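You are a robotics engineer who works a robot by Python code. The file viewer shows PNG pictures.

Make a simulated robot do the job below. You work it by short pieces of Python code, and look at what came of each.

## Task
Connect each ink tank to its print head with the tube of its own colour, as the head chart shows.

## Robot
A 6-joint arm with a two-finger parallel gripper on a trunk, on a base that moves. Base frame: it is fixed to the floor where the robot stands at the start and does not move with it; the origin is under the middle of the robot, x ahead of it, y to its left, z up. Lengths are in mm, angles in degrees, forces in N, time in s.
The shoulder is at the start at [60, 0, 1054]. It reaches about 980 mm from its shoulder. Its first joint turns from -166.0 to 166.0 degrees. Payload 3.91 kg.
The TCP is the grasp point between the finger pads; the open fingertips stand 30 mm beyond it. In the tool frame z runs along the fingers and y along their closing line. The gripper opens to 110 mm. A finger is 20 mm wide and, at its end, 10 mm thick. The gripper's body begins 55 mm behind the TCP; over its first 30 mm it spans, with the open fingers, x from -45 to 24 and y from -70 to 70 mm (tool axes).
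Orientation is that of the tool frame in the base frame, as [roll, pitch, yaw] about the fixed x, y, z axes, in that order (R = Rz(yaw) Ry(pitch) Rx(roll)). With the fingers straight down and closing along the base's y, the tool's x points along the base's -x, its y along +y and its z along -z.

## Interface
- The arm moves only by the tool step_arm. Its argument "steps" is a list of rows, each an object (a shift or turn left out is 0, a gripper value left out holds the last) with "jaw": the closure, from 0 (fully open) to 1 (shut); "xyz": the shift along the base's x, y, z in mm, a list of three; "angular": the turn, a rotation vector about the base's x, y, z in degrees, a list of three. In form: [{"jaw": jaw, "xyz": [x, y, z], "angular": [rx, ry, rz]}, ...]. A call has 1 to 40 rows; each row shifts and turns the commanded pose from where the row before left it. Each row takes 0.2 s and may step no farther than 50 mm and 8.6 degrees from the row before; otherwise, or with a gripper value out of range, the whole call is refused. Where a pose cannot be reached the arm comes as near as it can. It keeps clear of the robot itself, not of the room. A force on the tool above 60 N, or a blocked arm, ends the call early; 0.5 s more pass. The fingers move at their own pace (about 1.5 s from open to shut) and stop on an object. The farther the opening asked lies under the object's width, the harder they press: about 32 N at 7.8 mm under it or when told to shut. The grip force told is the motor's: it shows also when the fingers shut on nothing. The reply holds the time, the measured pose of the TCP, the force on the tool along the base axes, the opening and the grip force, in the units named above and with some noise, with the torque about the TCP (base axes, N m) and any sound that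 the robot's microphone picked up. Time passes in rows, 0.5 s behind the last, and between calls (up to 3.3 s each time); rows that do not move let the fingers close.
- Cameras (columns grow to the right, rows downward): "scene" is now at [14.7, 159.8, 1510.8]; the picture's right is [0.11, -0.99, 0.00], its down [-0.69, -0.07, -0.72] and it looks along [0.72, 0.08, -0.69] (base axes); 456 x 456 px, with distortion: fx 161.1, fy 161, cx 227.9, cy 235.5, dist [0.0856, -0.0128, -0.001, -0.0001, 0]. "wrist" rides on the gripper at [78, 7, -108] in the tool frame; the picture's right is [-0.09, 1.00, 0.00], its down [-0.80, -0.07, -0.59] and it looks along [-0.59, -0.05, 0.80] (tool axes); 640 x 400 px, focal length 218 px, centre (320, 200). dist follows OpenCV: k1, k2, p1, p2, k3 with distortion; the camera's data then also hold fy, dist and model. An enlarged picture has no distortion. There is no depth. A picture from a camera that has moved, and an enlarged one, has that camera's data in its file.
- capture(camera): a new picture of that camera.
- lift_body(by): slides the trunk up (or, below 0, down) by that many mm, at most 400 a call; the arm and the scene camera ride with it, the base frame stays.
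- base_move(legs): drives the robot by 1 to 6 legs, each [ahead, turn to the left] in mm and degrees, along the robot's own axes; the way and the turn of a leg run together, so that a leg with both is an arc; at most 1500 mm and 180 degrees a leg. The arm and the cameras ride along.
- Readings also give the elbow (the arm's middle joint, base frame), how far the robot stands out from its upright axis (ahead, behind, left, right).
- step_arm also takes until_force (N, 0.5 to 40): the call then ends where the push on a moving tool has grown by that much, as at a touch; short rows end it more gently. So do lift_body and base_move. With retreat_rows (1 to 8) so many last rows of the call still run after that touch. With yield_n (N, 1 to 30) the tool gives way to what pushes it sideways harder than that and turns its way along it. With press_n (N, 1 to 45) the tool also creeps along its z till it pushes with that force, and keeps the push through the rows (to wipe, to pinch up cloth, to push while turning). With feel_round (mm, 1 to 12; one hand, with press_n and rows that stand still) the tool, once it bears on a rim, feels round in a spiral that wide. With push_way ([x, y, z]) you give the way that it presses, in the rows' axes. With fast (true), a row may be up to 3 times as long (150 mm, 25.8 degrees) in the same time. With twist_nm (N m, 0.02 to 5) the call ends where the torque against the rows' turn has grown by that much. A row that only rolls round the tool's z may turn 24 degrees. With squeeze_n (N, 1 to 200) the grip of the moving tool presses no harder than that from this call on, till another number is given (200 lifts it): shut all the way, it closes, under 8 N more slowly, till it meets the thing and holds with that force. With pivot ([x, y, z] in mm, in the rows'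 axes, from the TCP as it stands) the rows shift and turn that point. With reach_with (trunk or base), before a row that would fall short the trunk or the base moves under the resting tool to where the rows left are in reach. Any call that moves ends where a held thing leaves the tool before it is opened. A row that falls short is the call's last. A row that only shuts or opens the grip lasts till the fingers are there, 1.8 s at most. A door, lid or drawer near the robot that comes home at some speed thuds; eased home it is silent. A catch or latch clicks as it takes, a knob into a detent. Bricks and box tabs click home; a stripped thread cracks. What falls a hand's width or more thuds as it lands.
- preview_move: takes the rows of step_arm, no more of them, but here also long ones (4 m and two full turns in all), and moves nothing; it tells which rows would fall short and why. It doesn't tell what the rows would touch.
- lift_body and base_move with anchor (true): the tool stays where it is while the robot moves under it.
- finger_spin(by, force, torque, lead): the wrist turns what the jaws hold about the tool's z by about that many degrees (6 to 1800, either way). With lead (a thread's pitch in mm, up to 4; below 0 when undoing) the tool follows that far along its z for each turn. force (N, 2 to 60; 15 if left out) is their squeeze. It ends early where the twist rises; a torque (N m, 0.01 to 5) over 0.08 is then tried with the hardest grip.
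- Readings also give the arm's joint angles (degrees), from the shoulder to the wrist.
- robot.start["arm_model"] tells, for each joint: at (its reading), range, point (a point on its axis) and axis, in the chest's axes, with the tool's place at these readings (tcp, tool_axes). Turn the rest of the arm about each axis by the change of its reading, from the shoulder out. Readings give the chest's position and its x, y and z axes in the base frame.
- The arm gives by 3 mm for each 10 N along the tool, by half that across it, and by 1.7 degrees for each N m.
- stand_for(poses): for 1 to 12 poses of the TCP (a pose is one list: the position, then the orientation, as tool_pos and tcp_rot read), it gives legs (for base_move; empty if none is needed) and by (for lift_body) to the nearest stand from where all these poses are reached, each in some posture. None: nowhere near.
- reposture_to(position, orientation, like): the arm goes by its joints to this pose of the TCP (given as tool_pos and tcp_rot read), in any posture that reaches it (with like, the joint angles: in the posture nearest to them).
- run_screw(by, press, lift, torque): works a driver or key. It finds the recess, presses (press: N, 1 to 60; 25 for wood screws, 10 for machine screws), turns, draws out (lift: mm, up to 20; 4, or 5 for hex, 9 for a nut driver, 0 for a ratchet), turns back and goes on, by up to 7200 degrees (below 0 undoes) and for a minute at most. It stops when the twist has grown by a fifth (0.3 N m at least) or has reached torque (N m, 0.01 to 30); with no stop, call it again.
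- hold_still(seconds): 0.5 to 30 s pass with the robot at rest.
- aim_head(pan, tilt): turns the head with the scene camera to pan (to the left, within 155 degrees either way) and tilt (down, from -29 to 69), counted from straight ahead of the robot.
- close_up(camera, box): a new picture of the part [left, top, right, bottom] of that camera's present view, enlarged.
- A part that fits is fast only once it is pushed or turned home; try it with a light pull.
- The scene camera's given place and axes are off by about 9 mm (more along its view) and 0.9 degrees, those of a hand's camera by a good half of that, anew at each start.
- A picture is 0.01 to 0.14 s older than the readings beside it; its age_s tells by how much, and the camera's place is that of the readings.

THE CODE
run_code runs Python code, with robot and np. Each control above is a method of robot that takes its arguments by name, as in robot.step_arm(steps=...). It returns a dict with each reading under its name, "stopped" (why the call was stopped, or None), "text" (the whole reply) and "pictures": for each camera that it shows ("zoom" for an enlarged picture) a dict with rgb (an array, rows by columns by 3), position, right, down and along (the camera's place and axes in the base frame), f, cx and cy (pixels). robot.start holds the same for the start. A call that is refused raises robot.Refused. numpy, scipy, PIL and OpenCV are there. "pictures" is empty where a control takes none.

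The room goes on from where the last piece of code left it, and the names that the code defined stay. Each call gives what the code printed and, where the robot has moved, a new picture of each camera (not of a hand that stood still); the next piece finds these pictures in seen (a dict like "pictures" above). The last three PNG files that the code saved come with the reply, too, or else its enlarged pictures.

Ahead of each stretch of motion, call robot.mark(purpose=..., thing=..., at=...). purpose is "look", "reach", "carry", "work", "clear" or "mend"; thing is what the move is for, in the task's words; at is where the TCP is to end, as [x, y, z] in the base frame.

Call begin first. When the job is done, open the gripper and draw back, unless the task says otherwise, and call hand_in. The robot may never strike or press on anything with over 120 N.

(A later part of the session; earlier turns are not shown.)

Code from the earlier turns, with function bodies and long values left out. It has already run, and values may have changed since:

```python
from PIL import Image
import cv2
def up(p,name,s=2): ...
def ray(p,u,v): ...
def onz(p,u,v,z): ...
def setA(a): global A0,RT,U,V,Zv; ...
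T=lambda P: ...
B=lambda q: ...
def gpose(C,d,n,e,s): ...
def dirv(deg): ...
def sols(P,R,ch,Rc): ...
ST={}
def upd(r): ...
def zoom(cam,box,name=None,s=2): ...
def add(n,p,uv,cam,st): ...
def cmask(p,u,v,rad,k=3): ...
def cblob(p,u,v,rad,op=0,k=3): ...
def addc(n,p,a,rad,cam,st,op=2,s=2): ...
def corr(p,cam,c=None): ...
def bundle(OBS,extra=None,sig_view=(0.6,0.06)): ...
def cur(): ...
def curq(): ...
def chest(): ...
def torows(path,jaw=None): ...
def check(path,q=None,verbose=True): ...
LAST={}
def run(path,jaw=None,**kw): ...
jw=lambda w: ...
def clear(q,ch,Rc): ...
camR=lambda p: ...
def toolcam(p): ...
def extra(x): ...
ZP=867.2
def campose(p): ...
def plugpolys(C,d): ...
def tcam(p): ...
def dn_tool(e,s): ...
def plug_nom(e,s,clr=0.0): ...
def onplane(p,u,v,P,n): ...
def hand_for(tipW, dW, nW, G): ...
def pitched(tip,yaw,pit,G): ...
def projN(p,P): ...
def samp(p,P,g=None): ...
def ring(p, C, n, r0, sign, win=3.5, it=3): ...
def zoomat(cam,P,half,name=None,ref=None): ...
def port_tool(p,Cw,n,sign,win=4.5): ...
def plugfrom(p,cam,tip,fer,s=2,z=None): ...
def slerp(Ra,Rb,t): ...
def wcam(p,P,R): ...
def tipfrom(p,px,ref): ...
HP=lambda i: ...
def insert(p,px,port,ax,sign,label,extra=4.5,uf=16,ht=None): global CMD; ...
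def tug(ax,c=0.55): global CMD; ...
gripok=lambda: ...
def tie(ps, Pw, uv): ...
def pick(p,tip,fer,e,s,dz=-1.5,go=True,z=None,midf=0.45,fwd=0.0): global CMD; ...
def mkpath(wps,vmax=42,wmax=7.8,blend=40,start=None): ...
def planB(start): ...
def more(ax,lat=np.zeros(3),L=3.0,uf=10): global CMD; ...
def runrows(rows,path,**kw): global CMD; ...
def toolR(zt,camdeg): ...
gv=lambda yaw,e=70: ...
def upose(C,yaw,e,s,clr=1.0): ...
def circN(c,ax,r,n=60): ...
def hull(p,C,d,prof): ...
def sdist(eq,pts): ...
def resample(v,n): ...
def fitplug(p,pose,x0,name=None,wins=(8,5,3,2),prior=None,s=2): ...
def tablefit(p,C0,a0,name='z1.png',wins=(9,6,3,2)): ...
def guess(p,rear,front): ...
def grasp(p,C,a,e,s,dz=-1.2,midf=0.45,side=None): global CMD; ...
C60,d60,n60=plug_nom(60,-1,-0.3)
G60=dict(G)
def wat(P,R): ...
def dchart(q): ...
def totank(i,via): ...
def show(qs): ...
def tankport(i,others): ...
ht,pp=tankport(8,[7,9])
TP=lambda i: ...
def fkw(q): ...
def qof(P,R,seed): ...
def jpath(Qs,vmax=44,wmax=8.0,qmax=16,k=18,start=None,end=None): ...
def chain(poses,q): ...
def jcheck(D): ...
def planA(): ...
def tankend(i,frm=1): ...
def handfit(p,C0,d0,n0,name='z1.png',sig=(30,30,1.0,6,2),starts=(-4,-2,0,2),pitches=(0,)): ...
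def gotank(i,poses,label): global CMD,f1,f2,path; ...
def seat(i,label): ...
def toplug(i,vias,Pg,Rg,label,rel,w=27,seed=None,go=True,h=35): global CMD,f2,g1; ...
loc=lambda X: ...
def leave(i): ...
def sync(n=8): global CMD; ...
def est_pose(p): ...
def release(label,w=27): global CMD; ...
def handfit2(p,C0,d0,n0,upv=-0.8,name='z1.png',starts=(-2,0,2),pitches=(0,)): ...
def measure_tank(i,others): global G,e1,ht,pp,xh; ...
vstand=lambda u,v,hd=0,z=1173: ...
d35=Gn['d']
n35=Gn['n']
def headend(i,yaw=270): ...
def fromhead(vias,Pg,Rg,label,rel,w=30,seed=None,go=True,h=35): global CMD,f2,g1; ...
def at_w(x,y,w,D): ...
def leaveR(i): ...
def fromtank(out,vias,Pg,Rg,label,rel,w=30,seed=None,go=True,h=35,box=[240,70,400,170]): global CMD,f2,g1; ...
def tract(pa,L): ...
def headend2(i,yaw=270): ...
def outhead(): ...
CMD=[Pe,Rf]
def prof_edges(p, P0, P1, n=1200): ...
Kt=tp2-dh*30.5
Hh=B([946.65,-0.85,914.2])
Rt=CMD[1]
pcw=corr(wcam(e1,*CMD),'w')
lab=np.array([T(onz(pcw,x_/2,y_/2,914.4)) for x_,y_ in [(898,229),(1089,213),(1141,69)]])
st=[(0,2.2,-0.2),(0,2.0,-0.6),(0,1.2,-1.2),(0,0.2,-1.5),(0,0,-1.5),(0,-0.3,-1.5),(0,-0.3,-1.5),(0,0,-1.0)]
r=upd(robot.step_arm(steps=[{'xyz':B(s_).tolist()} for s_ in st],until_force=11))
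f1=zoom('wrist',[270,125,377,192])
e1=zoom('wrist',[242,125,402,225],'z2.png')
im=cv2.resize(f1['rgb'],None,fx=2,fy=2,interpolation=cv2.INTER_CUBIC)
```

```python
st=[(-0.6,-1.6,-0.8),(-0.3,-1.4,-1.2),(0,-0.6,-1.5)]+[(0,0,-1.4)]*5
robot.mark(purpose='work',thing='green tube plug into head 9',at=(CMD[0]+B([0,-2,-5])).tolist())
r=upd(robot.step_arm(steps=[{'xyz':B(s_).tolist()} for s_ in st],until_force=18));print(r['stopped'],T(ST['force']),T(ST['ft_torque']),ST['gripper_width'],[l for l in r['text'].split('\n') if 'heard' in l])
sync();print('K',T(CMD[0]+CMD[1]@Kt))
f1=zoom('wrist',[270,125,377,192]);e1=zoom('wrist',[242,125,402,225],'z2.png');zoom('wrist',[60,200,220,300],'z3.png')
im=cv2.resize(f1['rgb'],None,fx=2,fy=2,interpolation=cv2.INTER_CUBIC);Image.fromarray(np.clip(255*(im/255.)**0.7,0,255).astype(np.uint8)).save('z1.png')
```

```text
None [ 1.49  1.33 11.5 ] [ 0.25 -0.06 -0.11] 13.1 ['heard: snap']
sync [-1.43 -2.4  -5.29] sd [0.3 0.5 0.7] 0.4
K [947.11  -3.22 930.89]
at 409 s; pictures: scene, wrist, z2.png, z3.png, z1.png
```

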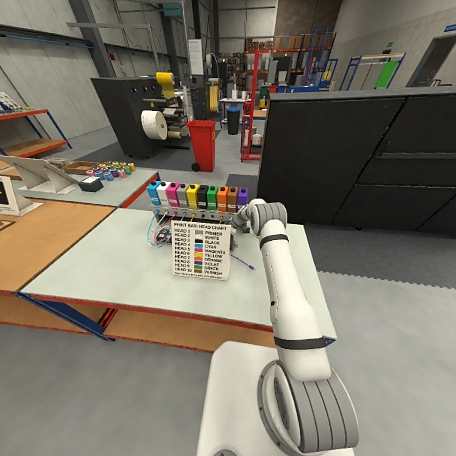

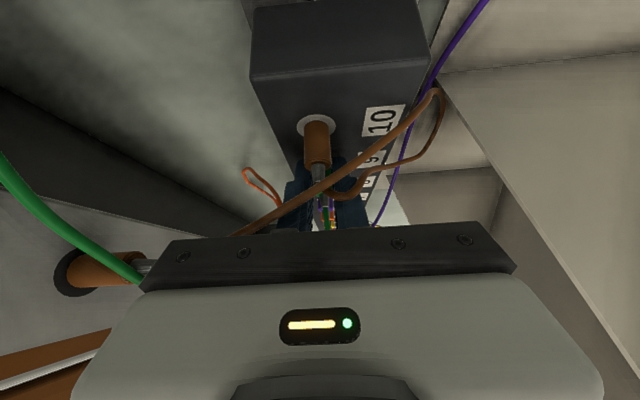

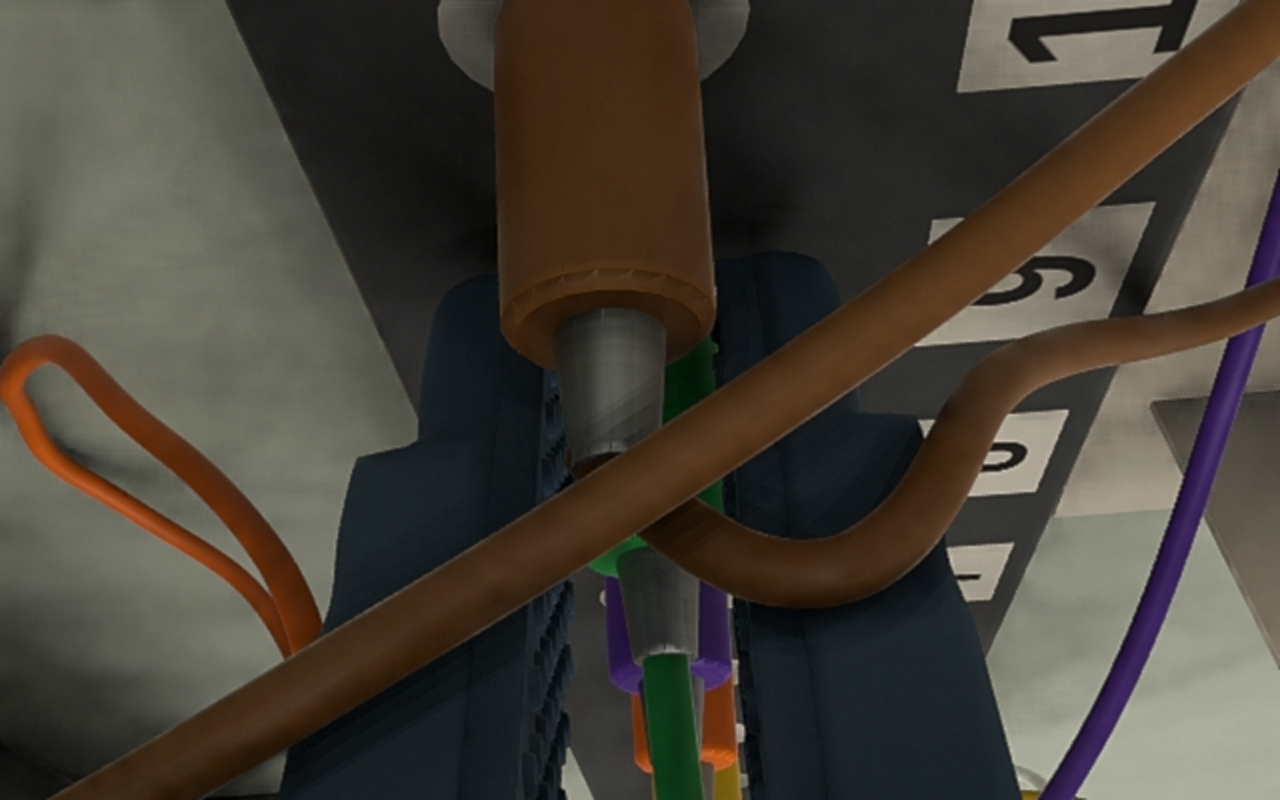

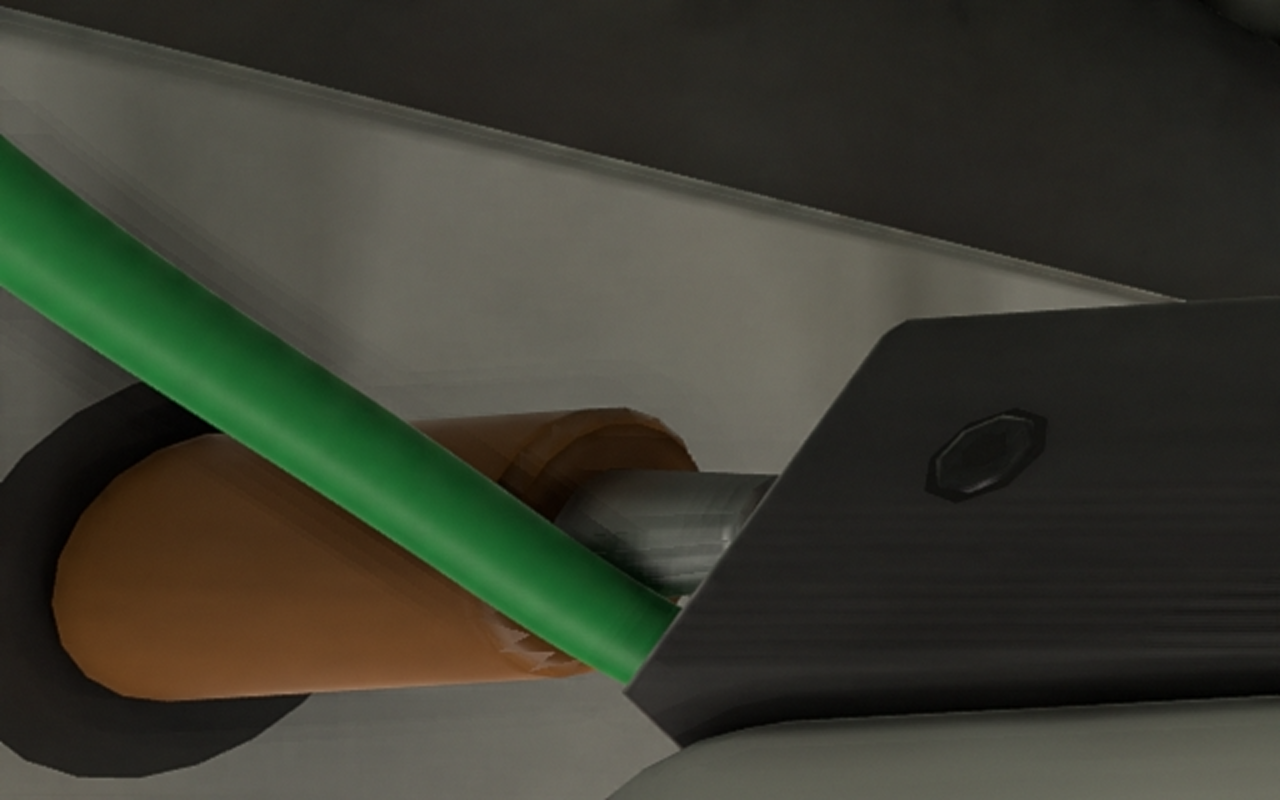

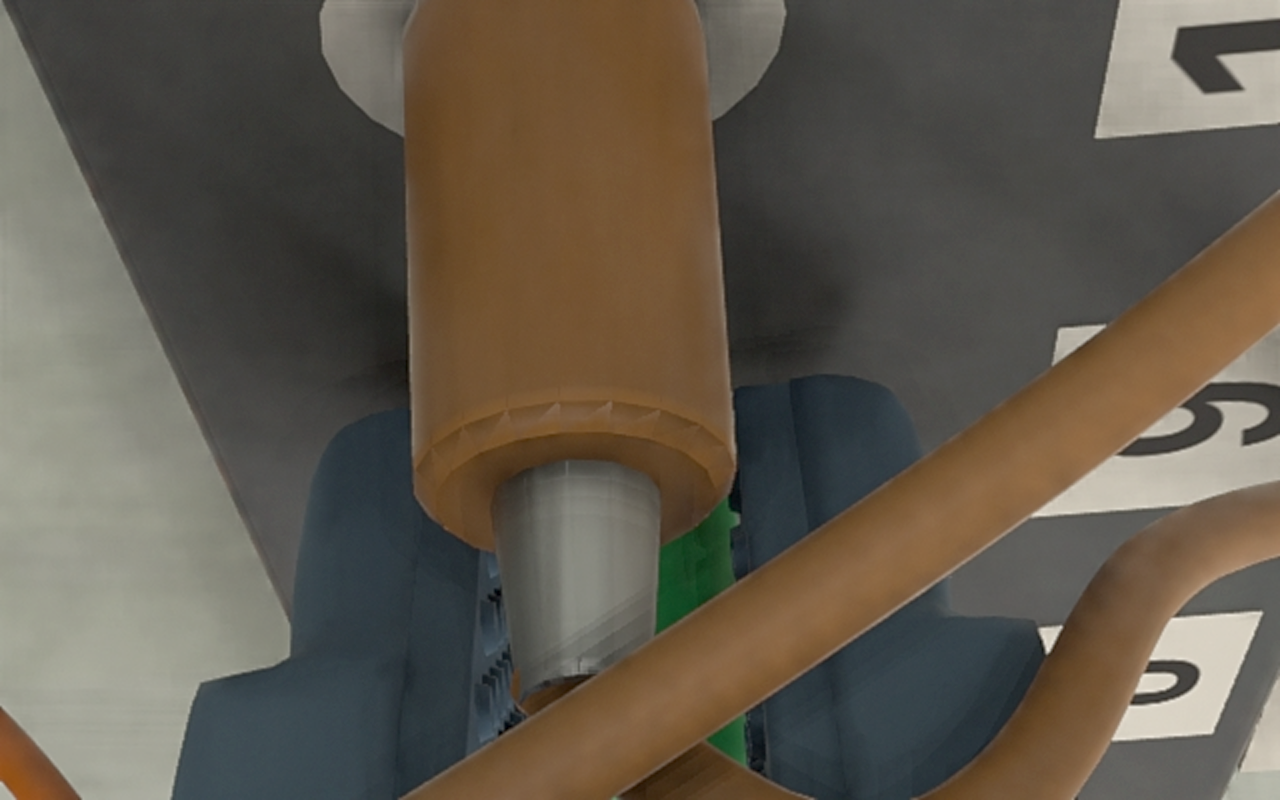

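```python
robot.mark(purpose='work',thing='green tube plug in head 9',at=CMD[0].tolist())
tug(-Zv)
if ST['force'][2]<0:
    release('green tube plug',w=23)
    P,R=CMD
    out=[(P+[0,0,22]-V*8,R),(P+[0,0,70]-V*28-U*3,R),(P+B([-8,-120,112]),R),pitched([985,-270,1020],5,12,G60)]
    pa,D=jpath(chain([CMD]+out,curq()));cl=jcheck(D);print(np.c_[D,[T(p[0]) for p in pa],[c['chart'][0] for c in cl],[c['rack'][0] for c in cl]].round().astype(int));pa[0]=tuple(CMD)
    assert min(c['chart'][0] for c in cl)>30 and 'every row' in robot.preview_move(steps=torows(pa))['text']
    robot.mark(purpose='reach',thing='green tube, free plug',at=gpose(B([1010,-330,ZP]),dirv(-80),Zv,60,-1)[0].tolist());r=run(pa);CMD=list(pa[-1]);sync()
    w0=robot.capture(camera='wrist')['pictures']['wrist'];up(w0,'z1.png',2);f2=zoom('scene',[180,195,320,335],'z2.png')
```

```text
tug 8.0 F [ 2.79  0.66 -1.  ] []
sync [-0.4   0.87 -8.25] sd [0.3 0.1 0.2] 0.8
rows 18 {'chart': (62, 'body', 3), 'rack': (54, 'body', 0), 'bar': (23, 'finger', 0), 'table': (74, 'finger', 0)} maxstep [ 3.  4.  2.  4.  3. 10.]
[[ -13   63   67   45   51 -105  946  -29  950   63   54]
 [ -12   62   67   45   52 -105  946  -33  960   70   54]
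 [ -12   58   69   44   53 -104  945  -45  990   73   55]
 [ -10   55   71   43   55 -104  944  -68 1021   62   64]
 [  -7   52   72   42   58 -105  943 -102 1041   70   65]
 [  -4   50   74   41   59 -106  940 -136 1055   87   70]
 [  -3   49   76   39   59 -102  938 -157 1058   98   79]
 [  -3   48   77   35   57  -94  937 -168 1054  101   87]
 [  -3   47   78   32   54  -85  937 -179 1050  103   93]
 [  -3   47   79   29   52  -77  937 -190 1048  107   98]
 [  -2   46   80   26   50  -68  938 -201 1045  111  104]
 [  -2   45   81   22   48  -59  938 -212 1044  116  110]
 [  -2   45   82   19   45  -50  939 -223 1043  122  118]
 [  -2   44   83   15   43  -41  940 -234 1044  129  124]
 [  -2   43   85   12   40  -31  942 -245 1045  136  127]
 [  -2   42   86    8   38  -22  944 -255 1047  139  130]
 [  -2   42   87    4   35  -12  945 -264 1049  143  133]
 [  -2   41   88    1   33   -4  947 -271 1052  146  134]
 [  -2   41   88    0   33   -1  948 -273 1053  147  135]]
t 414.7 stop None err [ 1.54 -0.18  0.18] 0.47 F [ 0.67 -0.24 -0.2 ] w 23.1 q [-2. 41. 88.  1. 32. -1.] chest z 1173.6
sync [ 0.64 -0.45  0.39] sd [0.3 0.2 0.1] 0.5
at 415 s; pictures: scene, wrist, z1.png, z2.png
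```

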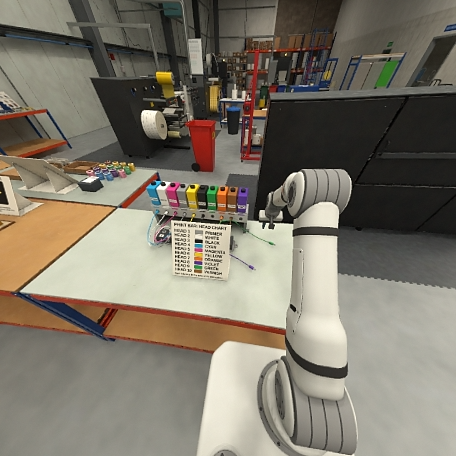

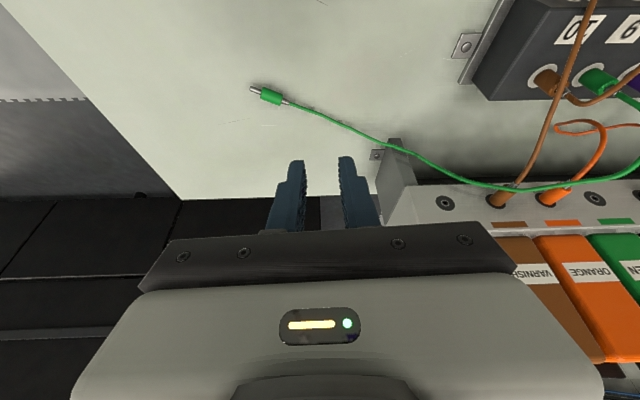

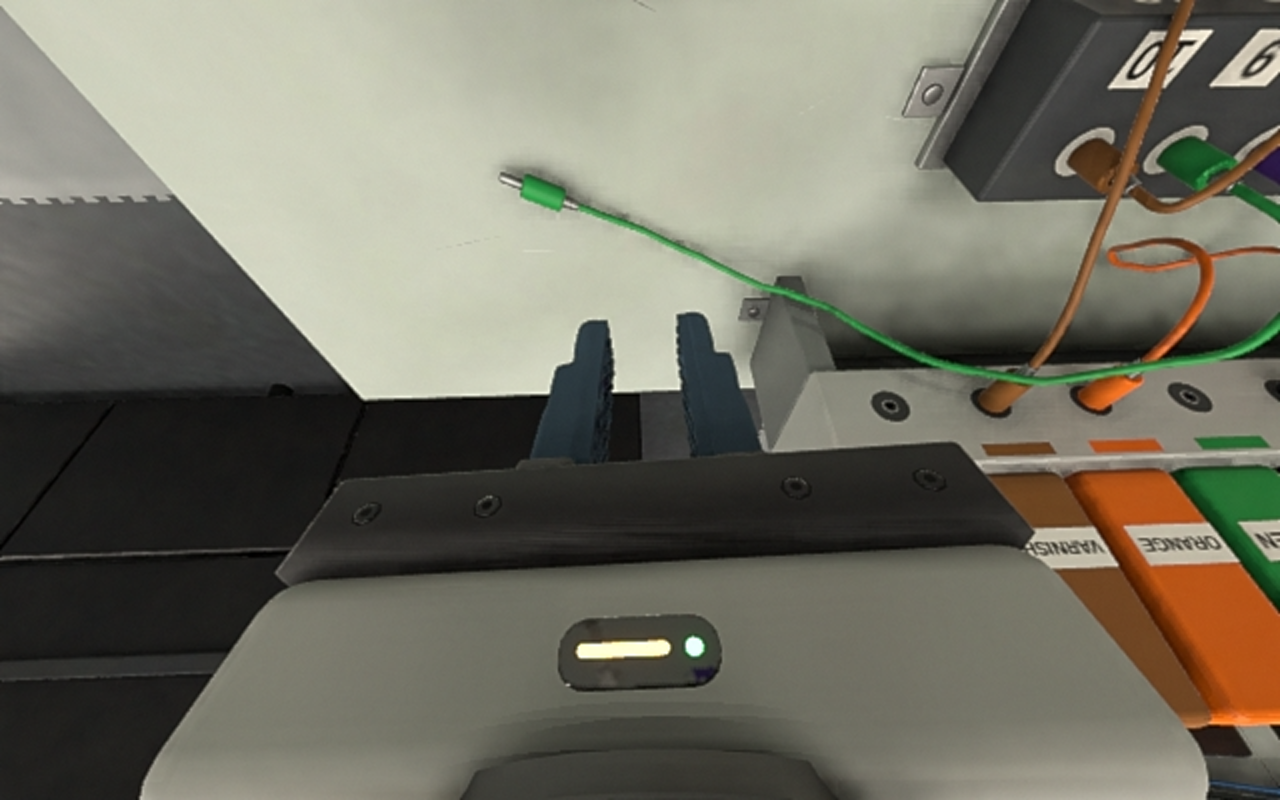

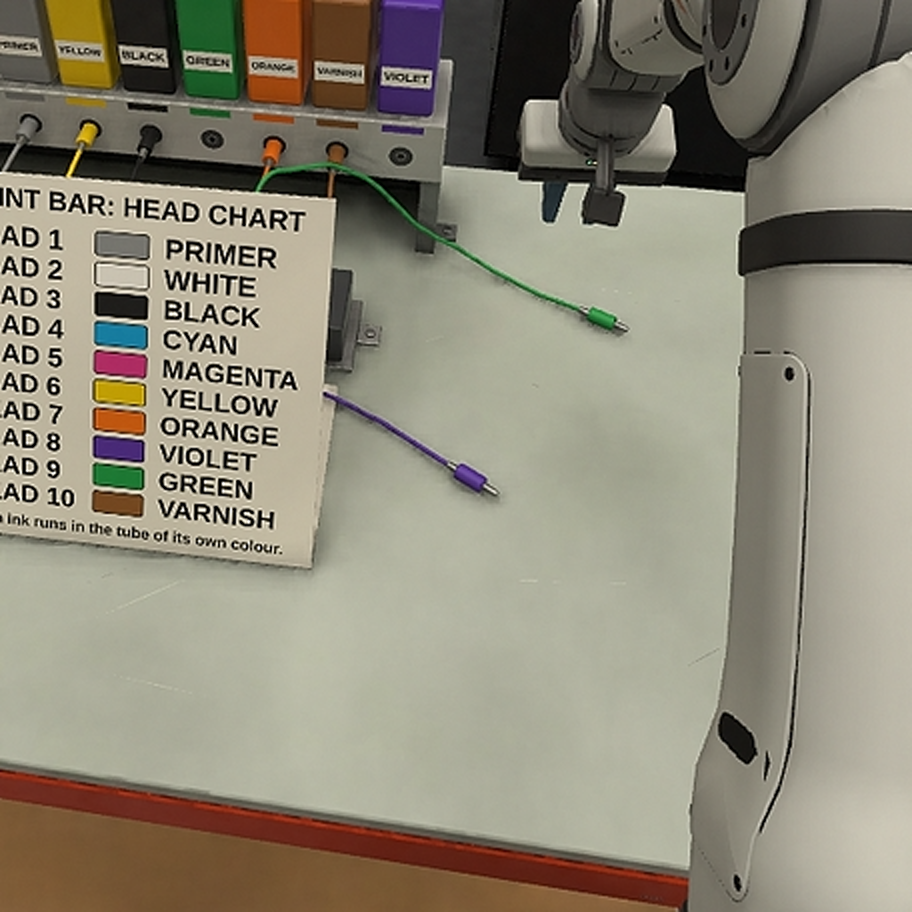

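```python
C,a=plugfrom(f2,'s',(628,329),(582,310));plugfrom(wcam(w0,*CMD),'w',(499,175),(579,207))
ps=corr(f2,'s');pw=corr(wcam(w0,*CMD),'w')
tube_w=np.array([(579,207),(640,228),(700,258),(770,288),(830,310),(900,348),(960,370),(1040,381),(1130,370),(1220,356),(1279,322)],float)/2
tw=np.concatenate([np.linspace(a_,b_,20) for a_,b_ in zip(tube_w[:-1],tube_w[1:])])
for x,y in [(530,291),(490,270),(440,240),(400,207),(370,180),(330,166),(290,170),(260,186)]:
    o,d_=ray(ps,x/2,y/2);X=o+np.arange(500,1400,1.)[:,None]*d_;uv=projN(pw,X);dd=np.linalg.norm(uv[:,None]-tw[None],axis=2).min(1);print(T(X[dd.argmin()]).round(),dd.min().round(1))
Pg,Rg=gpose(C,dirv(a),Zv,60,-1);S=[q for q in sols(Pg,Rg,*chest()) if abs(q[3])<100];print([(q.round(),clear(q,*chest())) for q in S]);print('cam',T(Pg+Rg@[84,7,-116]))
```

```text
plug [ 988.35 -331.32  867.2 ] dir -113.9 len 47.3
plug [ 990.59 -330.1   867.2 ] dir -115.5 len 50.8
[1030. -263.  854.] 0.3
[1052. -221.  857.] 0.5
[1064. -167.  880.] 0.1
[1053. -124.  929.] 0.2
[1047.  -93.  965.] 0.2
[1060.  -52.  968.] 0.1
[1155.    5.  880.] 0.2
[1277.   67.  749.] 0.5
[(array([ -5.,  84.,  29., -26.,  84., 127.]), {'chart': (111, 'fore'), 'rack': (16, 'cam'), 'bar': (122, 'cam'), 'table': (15, 'finger')})]
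cam [1053.86 -201.09  950.14]
at 415 s; pictures: none, as the robot has not moved
```

```python
C=B([989.5,-330.7,ZP]);a=-115;Pg,Rg=gpose(C,dirv(a),Zv,60,-1);sd=S[0]
Qs=[qof(*CMD,curq())]+[qof(*pitched([985,-345,975],-65,4,G60),np.array([0,60,60,-35,50,85.]))]+chain([(Pg+[0,0,62]-V*8,Rg),(Pg+[0,0,35],Rg)],sd)
pa,D=jpath(Qs);cl=jcheck(D);print(np.c_[D,[T(p[0]) for p in pa],[c['chart'][0] for c in cl],[c['rack'][0] for c in cl]].round().astype(int));pa[0]=tuple(CMD)
pv=robot.preview_move(steps=torows(pa+[(Pg,Rg)]))['text'];print(pv)
assert min(c['rack'][0] for c in cl)>14 and 'every row' in pv
robot.mark(purpose='reach',thing='green tube, free plug',at=Pg.tolist());r=run(pa,jaw=jw(29));CMD=list(pa[-1]);sync()
g1=zoom('wrist',[240,70,400,170],'z1.png');f2=zoom('scene',[215,195,295,275],'z2.png')
```

```text
rows 18 {'chart': (105, 'cam', 7), 'rack': (17, 'cam', 18), 'bar': (137, 'cam', 18), 'table': (50, 'finger', 18)} maxstep [ 1.  4.  7.  4.  6. 11.]
[[  -2   41   89    1   32   -2  948 -274 1053  148  134]
 [  -2   41   88    0   33    2  948 -274 1051  148  134]
 [  -2   42   87   -3   34   10  949 -276 1044  148  132]
 [  -3   43   86   -8   36   22  950 -278 1036  135  131]
 [  -3   45   84  -12   38   33  951 -282 1029  124  126]
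 [  -4   46   83  -15   40   43  953 -285 1023  115  122]
 [  -4   47   82  -19   42   54  955 -289 1017  108  119]
 [  -5   49   80  -23   43   65  957 -294 1012  105  115]
 [  -5   50   79  -27   45   75  960 -298 1008  106  109]
 [  -6   51   78  -30   47   85  963 -303 1005  111  106]
 [  -6   53   75  -33   50   94  969 -307 1001  121  103]
 [  -6   56   70  -33   54  100  978 -312  996  139   95]
 [  -6   60   64  -32   60  105  988 -317  989  149   68]
 [  -6   64   57  -30   66  110  995 -321  981  150   45]
 [  -5   68   50  -29   72  114  998 -323  973  149   29]
 [  -5   72   43  -27   78  119  999 -325  965  144   20]
 [  -5   76   36  -26   84  124  998 -324  954  135   21]
 [  -5   79   31  -25   86  127  996 -320  937  124   19]
 [  -5   81   30  -25   86  127  996 -317  927  118   17]]
every row is in reach
t 418.6 stop None err [ 0.91  0.87 -1.28] 0.2 F [ 0.26  0.25 -0.1 ] w 29.1 q [ -5.  81.  29. -25.  87. 127.] chest z 1173.6
sync [-0.3  -0.52 -0.27] sd [0.3 0.6 0.4] 0.21
at 419 s; pictures: scene, wrist, z1.png, z2.png
```

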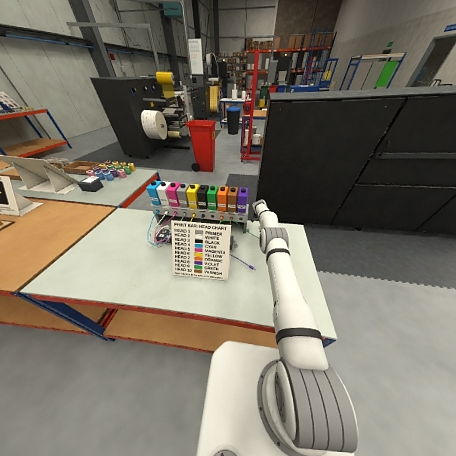

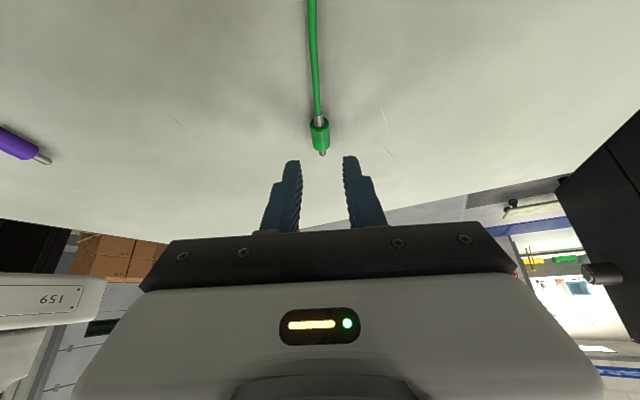

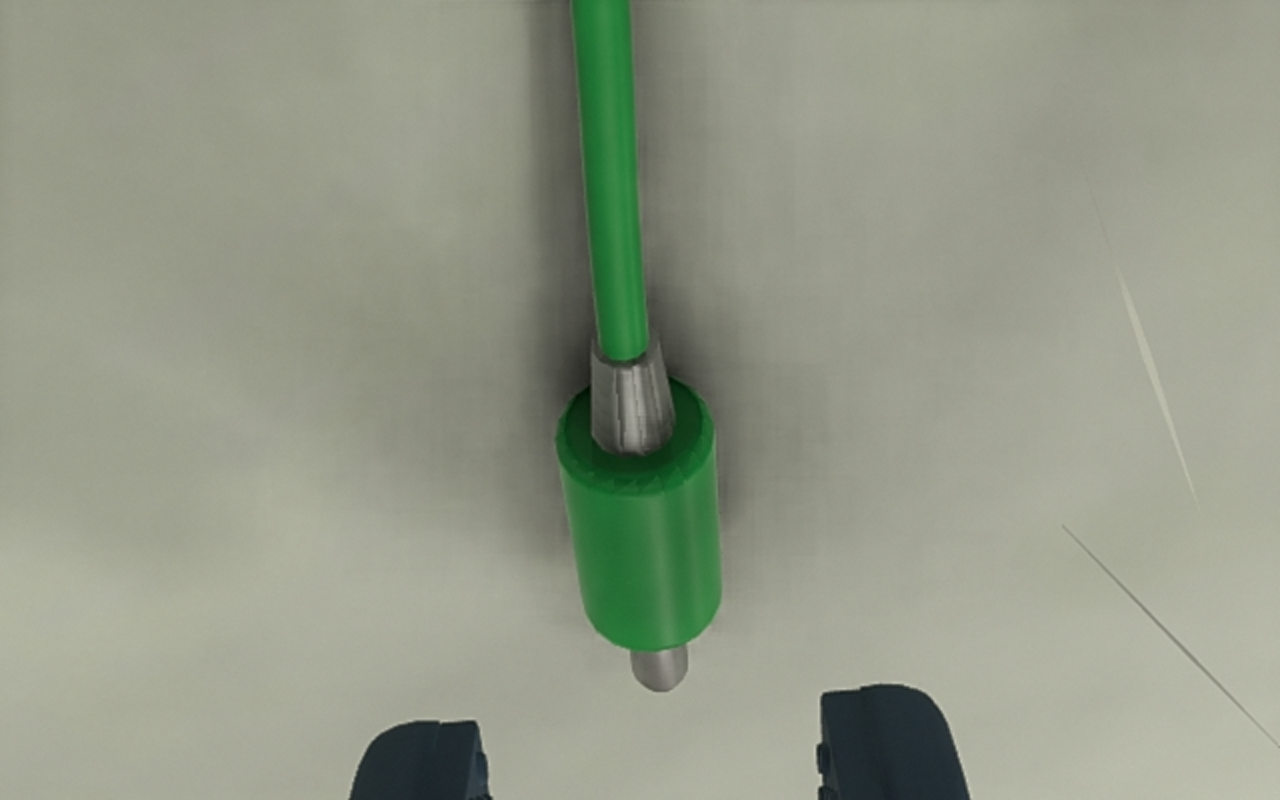

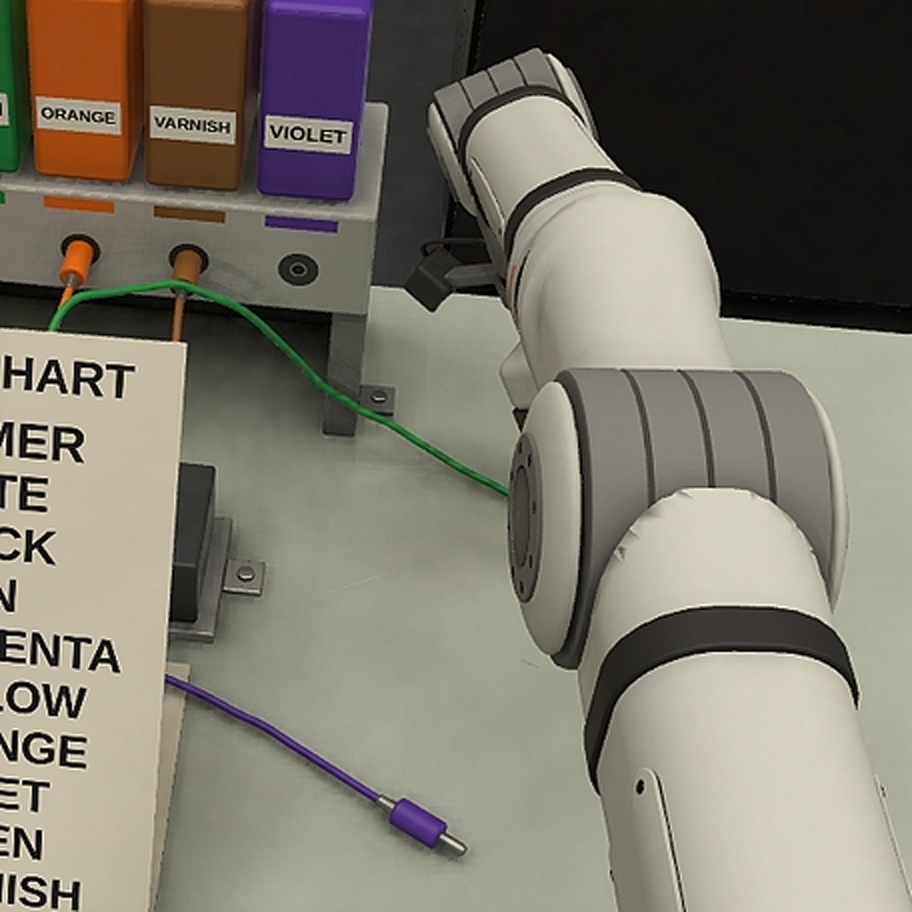

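```python
C,a=guess(g1,(636,433),(660,676));C,a=tablefit(g1,C,a,'z3.png')
grasp(g1,C,a,60,-1)
G=dict(G60)
e1=zoom('wrist',[270,138,377,205]);Ch,dh,xh=handfit2(e1,C60,d60,n60,name='z1.png')
tipn=T(CMD[0]+CMD[1]@G['tip']);print(tipn)
t=T(TP(7))
poses=[pitched(tipn+[0,-2,45],-109,2,G),pitched([985,-320,985],-62,6,G),pitched([1015,-200,1035],-12,14,G),pitched([1030,-60,1040],-2,16,G),pitched(t+[-24,-14,40],0,13,G),pitched(t+[-15,0,5],0,2,G),pitched(t+[-11,0,0],0,0,G)]
pa,D=jpath(chain([CMD]+poses,curq()));cl=jcheck(D);print(np.c_[D,[T(p[0]+p[1]@G['tip']) for p in pa],[c['chart'][0] for c in cl],[c['rack'][0] for c in cl]].round().astype(int))
print(robot.preview_move(steps=torows(pa)[:40])['text'])
```

```text
fit [ 989.37 -332.01  867.2 ] -114.7 inliers 0.89
delta [  0.16  -0.78 -35.92] [-0.13  0.09  0.12]
rows 4 ikerr 0.0 qmin [ -5.  80.  27. -25.  85. 127.] qmax [ -5.  85.  31. -25.  86. 127.] qend [ -5.  85.  27. -25.  85. 127.] maxstep [0. 2. 2. 0. 0. 0.] {'chart': (111, 'fore', 4), 'rack': (17, 'cam', 0), 'bar': (124, 'cam', 4), 'table': (14, 'finger', 4)}
t 419.9 stop None err [0.89 0.37 1.62] 0.44 F [-1.18 -1.29  3.6 ] w 28.8 q [ -5.  87.  22. -25.  88. 126.] chest z 1174.0
grip 13.7 32.1 F [ 0.9  -0.08  3.1 ]
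in hand: along,side,pitch,yaw [-0.09  0.17 -0.72 -0.4 ] inl 0.82
[ 977.85 -358.15  865.98]
rows 23 {'chart': (26, 'cam', 21), 'rack': (16, 'cam', 2), 'bar': (93, 'finger', 23), 'table': (14, 'finger', 0)} maxstep [ 3.  7.  9.  6. 10. 10.]
[[  -5   86   24  -25   87  127  978 -358  866  110   18]
 [  -5   83   29  -25   85  126  980 -359  878  114   17]
 [  -5   77   38  -26   80  124  981 -359  903  126   16]
 [  -6   71   46  -26   74  119  985 -357  923  139   19]
 [  -6   67   52  -27   69  114  990 -352  936  141   29]
 [  -7   63   58  -28   64  108  992 -345  948  141   49]
 [  -7   59   64  -29   59  103  992 -338  960  141   72]
 [  -7   55   70  -30   54   97  990 -330  972  122   87]
 [  -8   52   74  -30   50   91  988 -319  983  100   90]
 [  -8   51   76  -28   49   83  990 -303  990   85   91]
 [  -9   50   75  -25   48   73  995 -286  996   75   84]
 [  -9   49   75  -21   47   64 1000 -268 1003   67   76]
 [  -9   49   75  -18   47   54 1005 -249 1011   62   71]
 [ -10   48   74  -15   46   45 1009 -229 1020   61   70]
 [ -10   47   74  -12   46   36 1013 -210 1029   61   66]
 [ -12   48   71   -9   47   30 1020 -179 1035   53   52]
 [ -15   51   65   -8   51   29 1028 -135 1038   42   44]
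 [ -18   54   59   -8   54   28 1031  -90 1039   43   41]
 [ -21   57   53   -8   57   28 1034  -47 1038   45   39]
 [ -24   61   45   -8   60   30 1038   -4 1035   43   37]
 [ -27   65   39  -10   61   33 1039   35 1028   35   39]
 [ -29   66   42  -15   54   39 1045   56 1011   26   40]
 [ -30   65   48  -21   45   45 1049   64  994   34   37]
 [ -30   65   50  -24   41   47 1050   66  988   39   37]]
every row is in reach
at 421 s; pictures: scene, wrist, z3.png, z1.png
```

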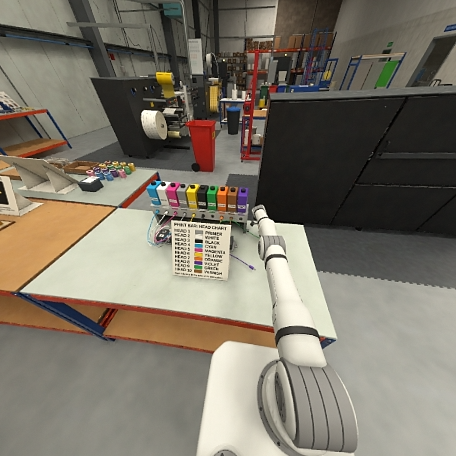

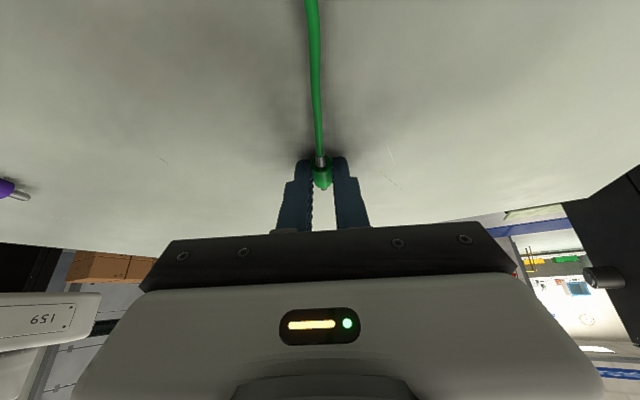

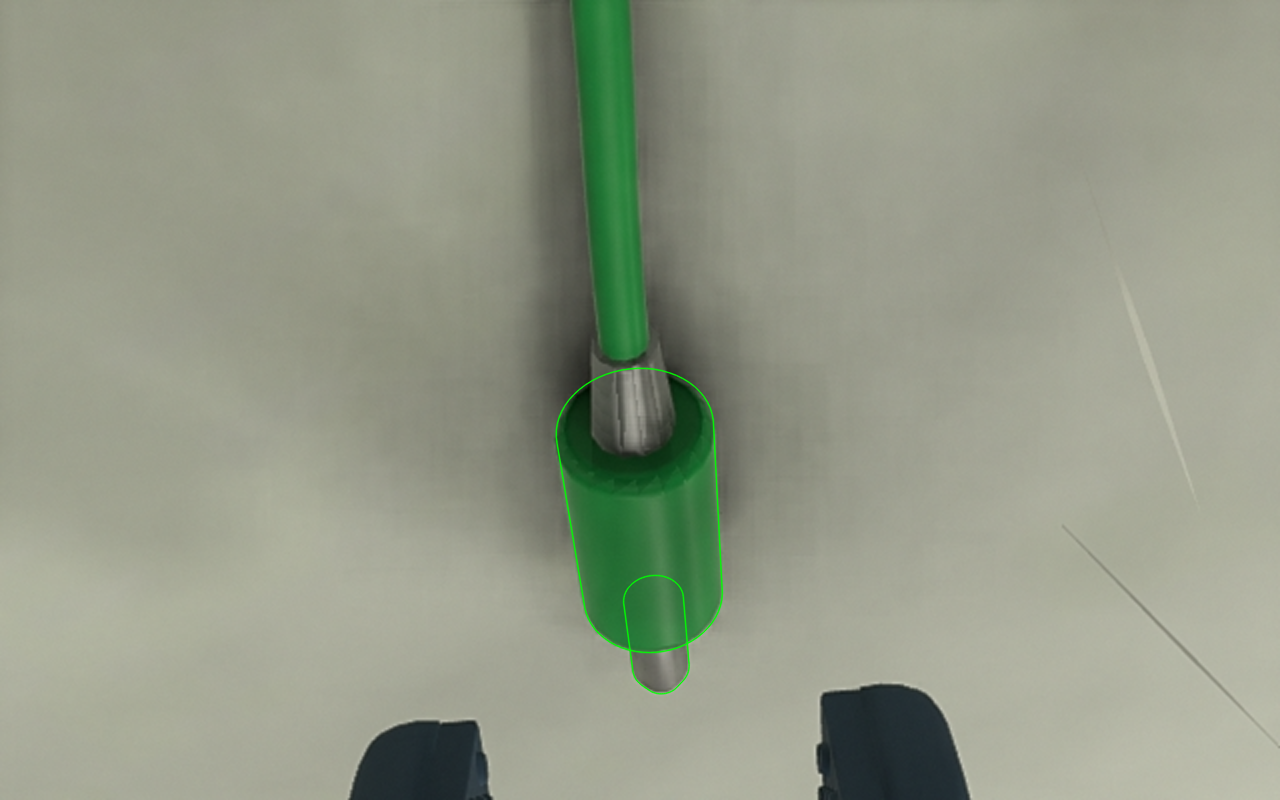

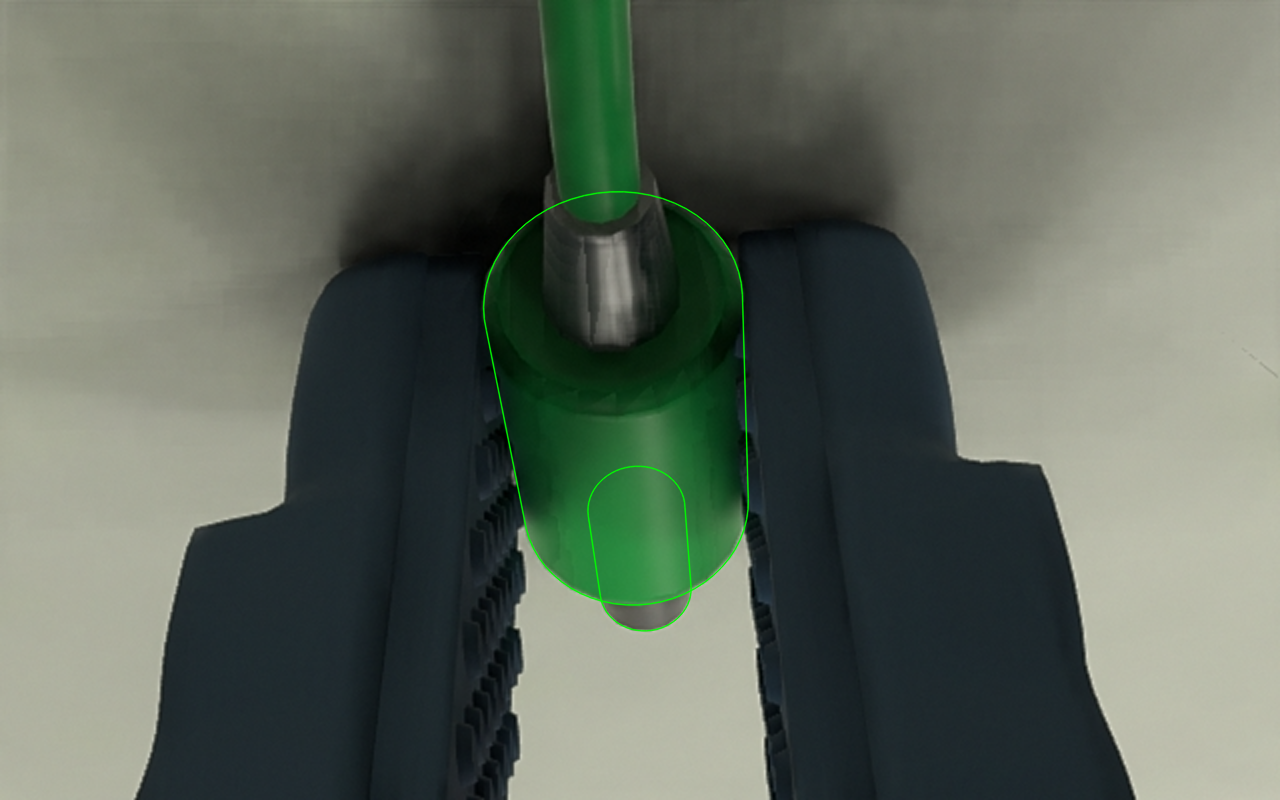

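```python
path,D=jpath(chain([CMD]+poses,curq()),vmax=38);cl=jcheck(D);path[0]=tuple(CMD)
assert min(c['chart'][0] for c in cl)>22 and 'every row' in robot.preview_move(steps=torows(path)[:40])['text']
robot.mark(purpose='carry',thing='green tube plug to green tank',at=hand_for(TP(7)+U*14,U,Zv,G)[0].tolist())
r=run(path);CMD=list(path[-1]);f2=zoom('scene',[165,180,285,300],'z2.png');sync()
print(gripok());measure_tank(7,[7]);up(pp,'z3.png',2)
```

```text
rows 24 {'chart': (26, 'cam', 22), 'rack': (16, 'cam', 2), 'bar': (93, 'finger', 24), 'table': (14, 'finger', 0)} maxstep [ 3.  7.  9.  7. 10. 10.]
t 426.5 stop None err [ 1.68  0.18 -0.09] 0.28 F [-0.08  0.12  0.4 ] w 13.6 q [-30.  65.  50. -24.  42.  47.] chest z 1174.0
sync [ 1.11 -0.47  0.52] sd [0.2 0.3 0.2] 0.32
True
7 [1061.59   64.02  989.2 ] r 11.32 share 0.39 0.05
in hand: along,side,pitch,yaw [-0.12  0.09 -0.41 -0.88] inl 0.82
shift [12.59 -0.91  0.43] axis [ 1.   -0.03 -0.01]
at 427 s; pictures: scene, wrist, z2.png, z1.png, z3.png
```

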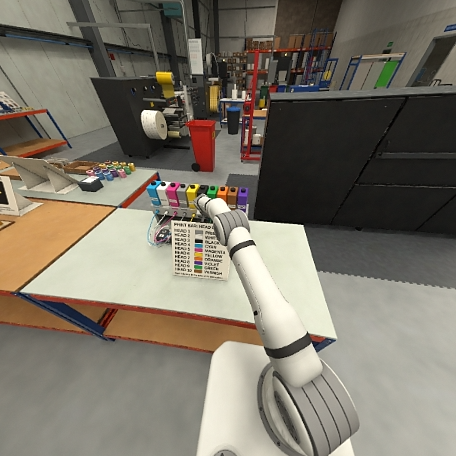

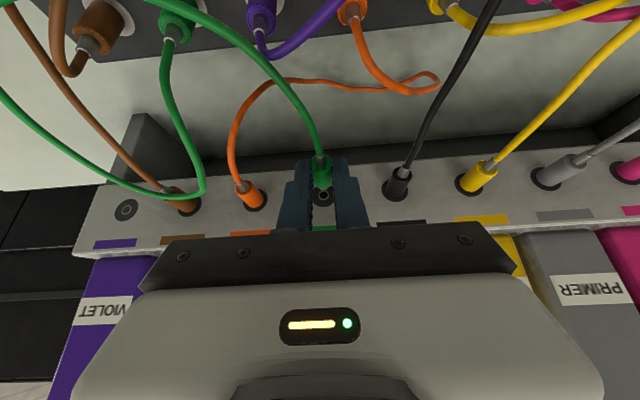

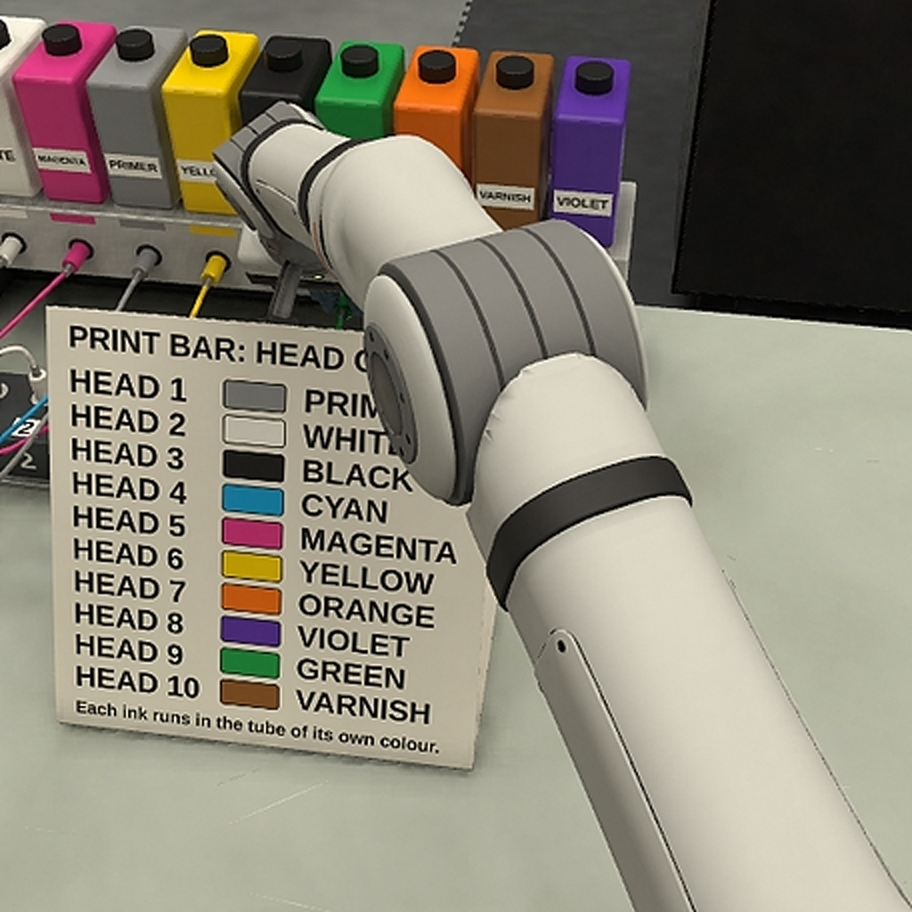

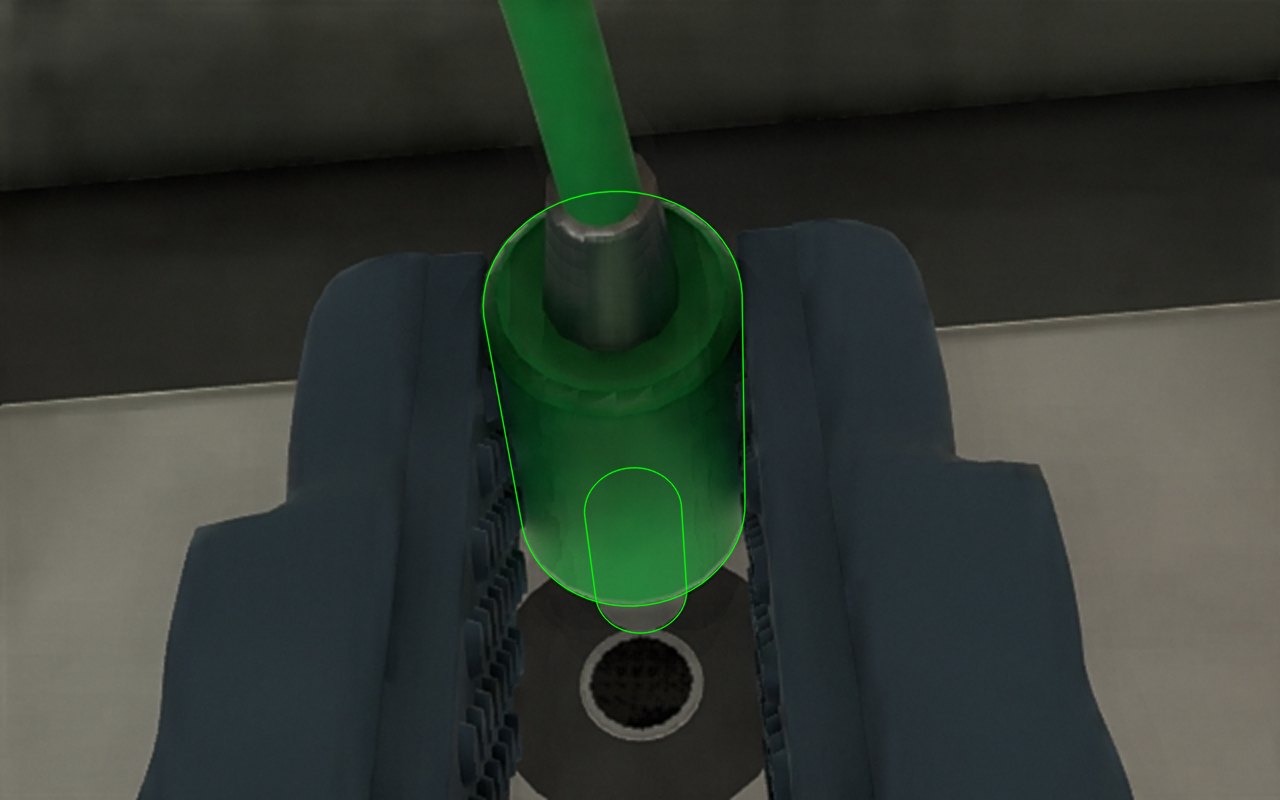

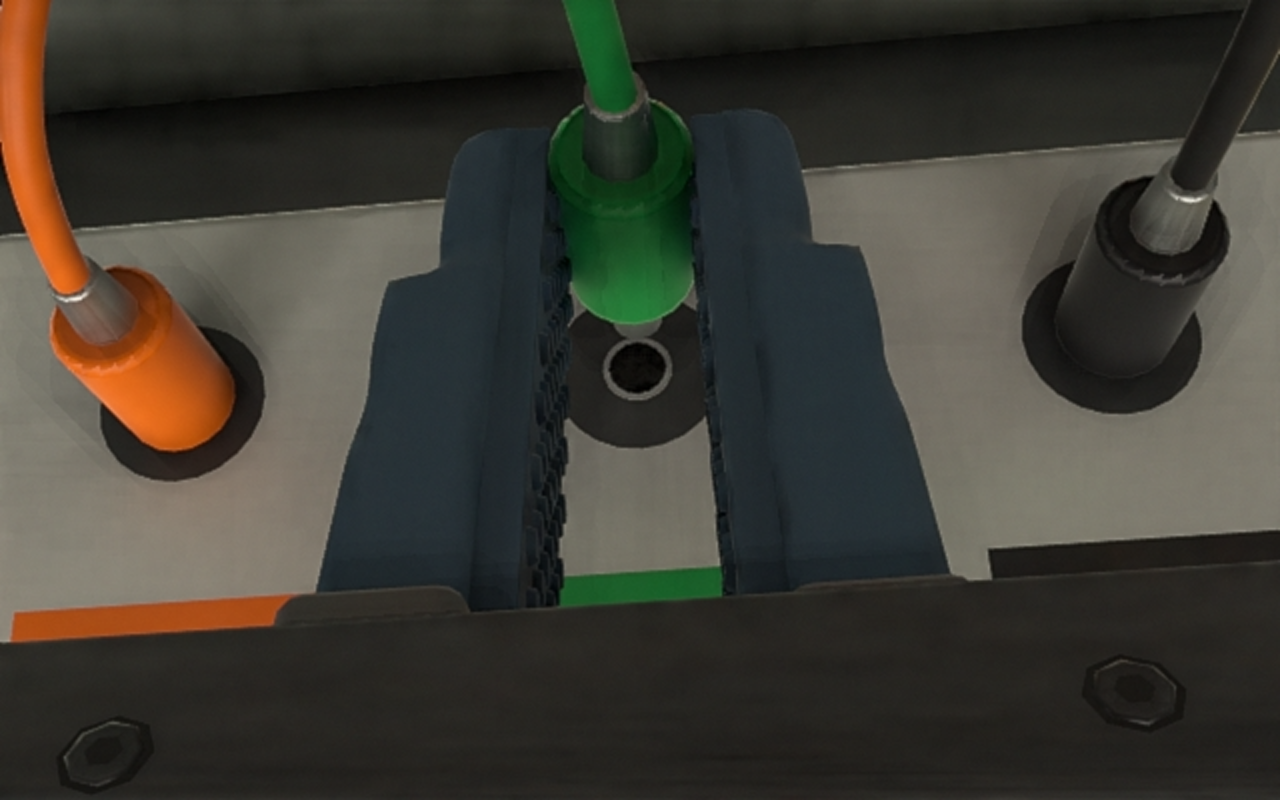

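```python
wA=zoom('wrist',[0,0,352,220]);wA=corr(wcam(wA,*CMD),'w')
ok=seat(7,'green tube plug into green tank');print(ok)
if not ok and any('snap' in l for l in LAST['r']['text'].split('\n') if 'heard' in l): sync();tug(U,0.5)
Cm=[c.copy() for c in CMD];sync()
e1=zoom('wrist',[270,138,377,205],'z1.png')
wB=zoom('wrist',[0,0,352,220]);wB=corr(wcam(wB,*CMD),'w');up(wA,'z2.png');up(wB,'z3.png')
```

```text
lateral [ 0.   -0.91  0.43] gap 12.6 axis [ 1.   -0.03 -0.01]
stop None ['heard: snap'] F [-14.64  -2.23   1.5 ] tq [-0.12, 0.24, -0.05]
tug 7.4 F [2.81 0.76 1.1 ] []
True
sync [1.63 0.82 1.12] sd [0.2 0.1 0.8] 0.32
at 430 s; pictures: scene, wrist, z1.png, z2.png, z3.png
```

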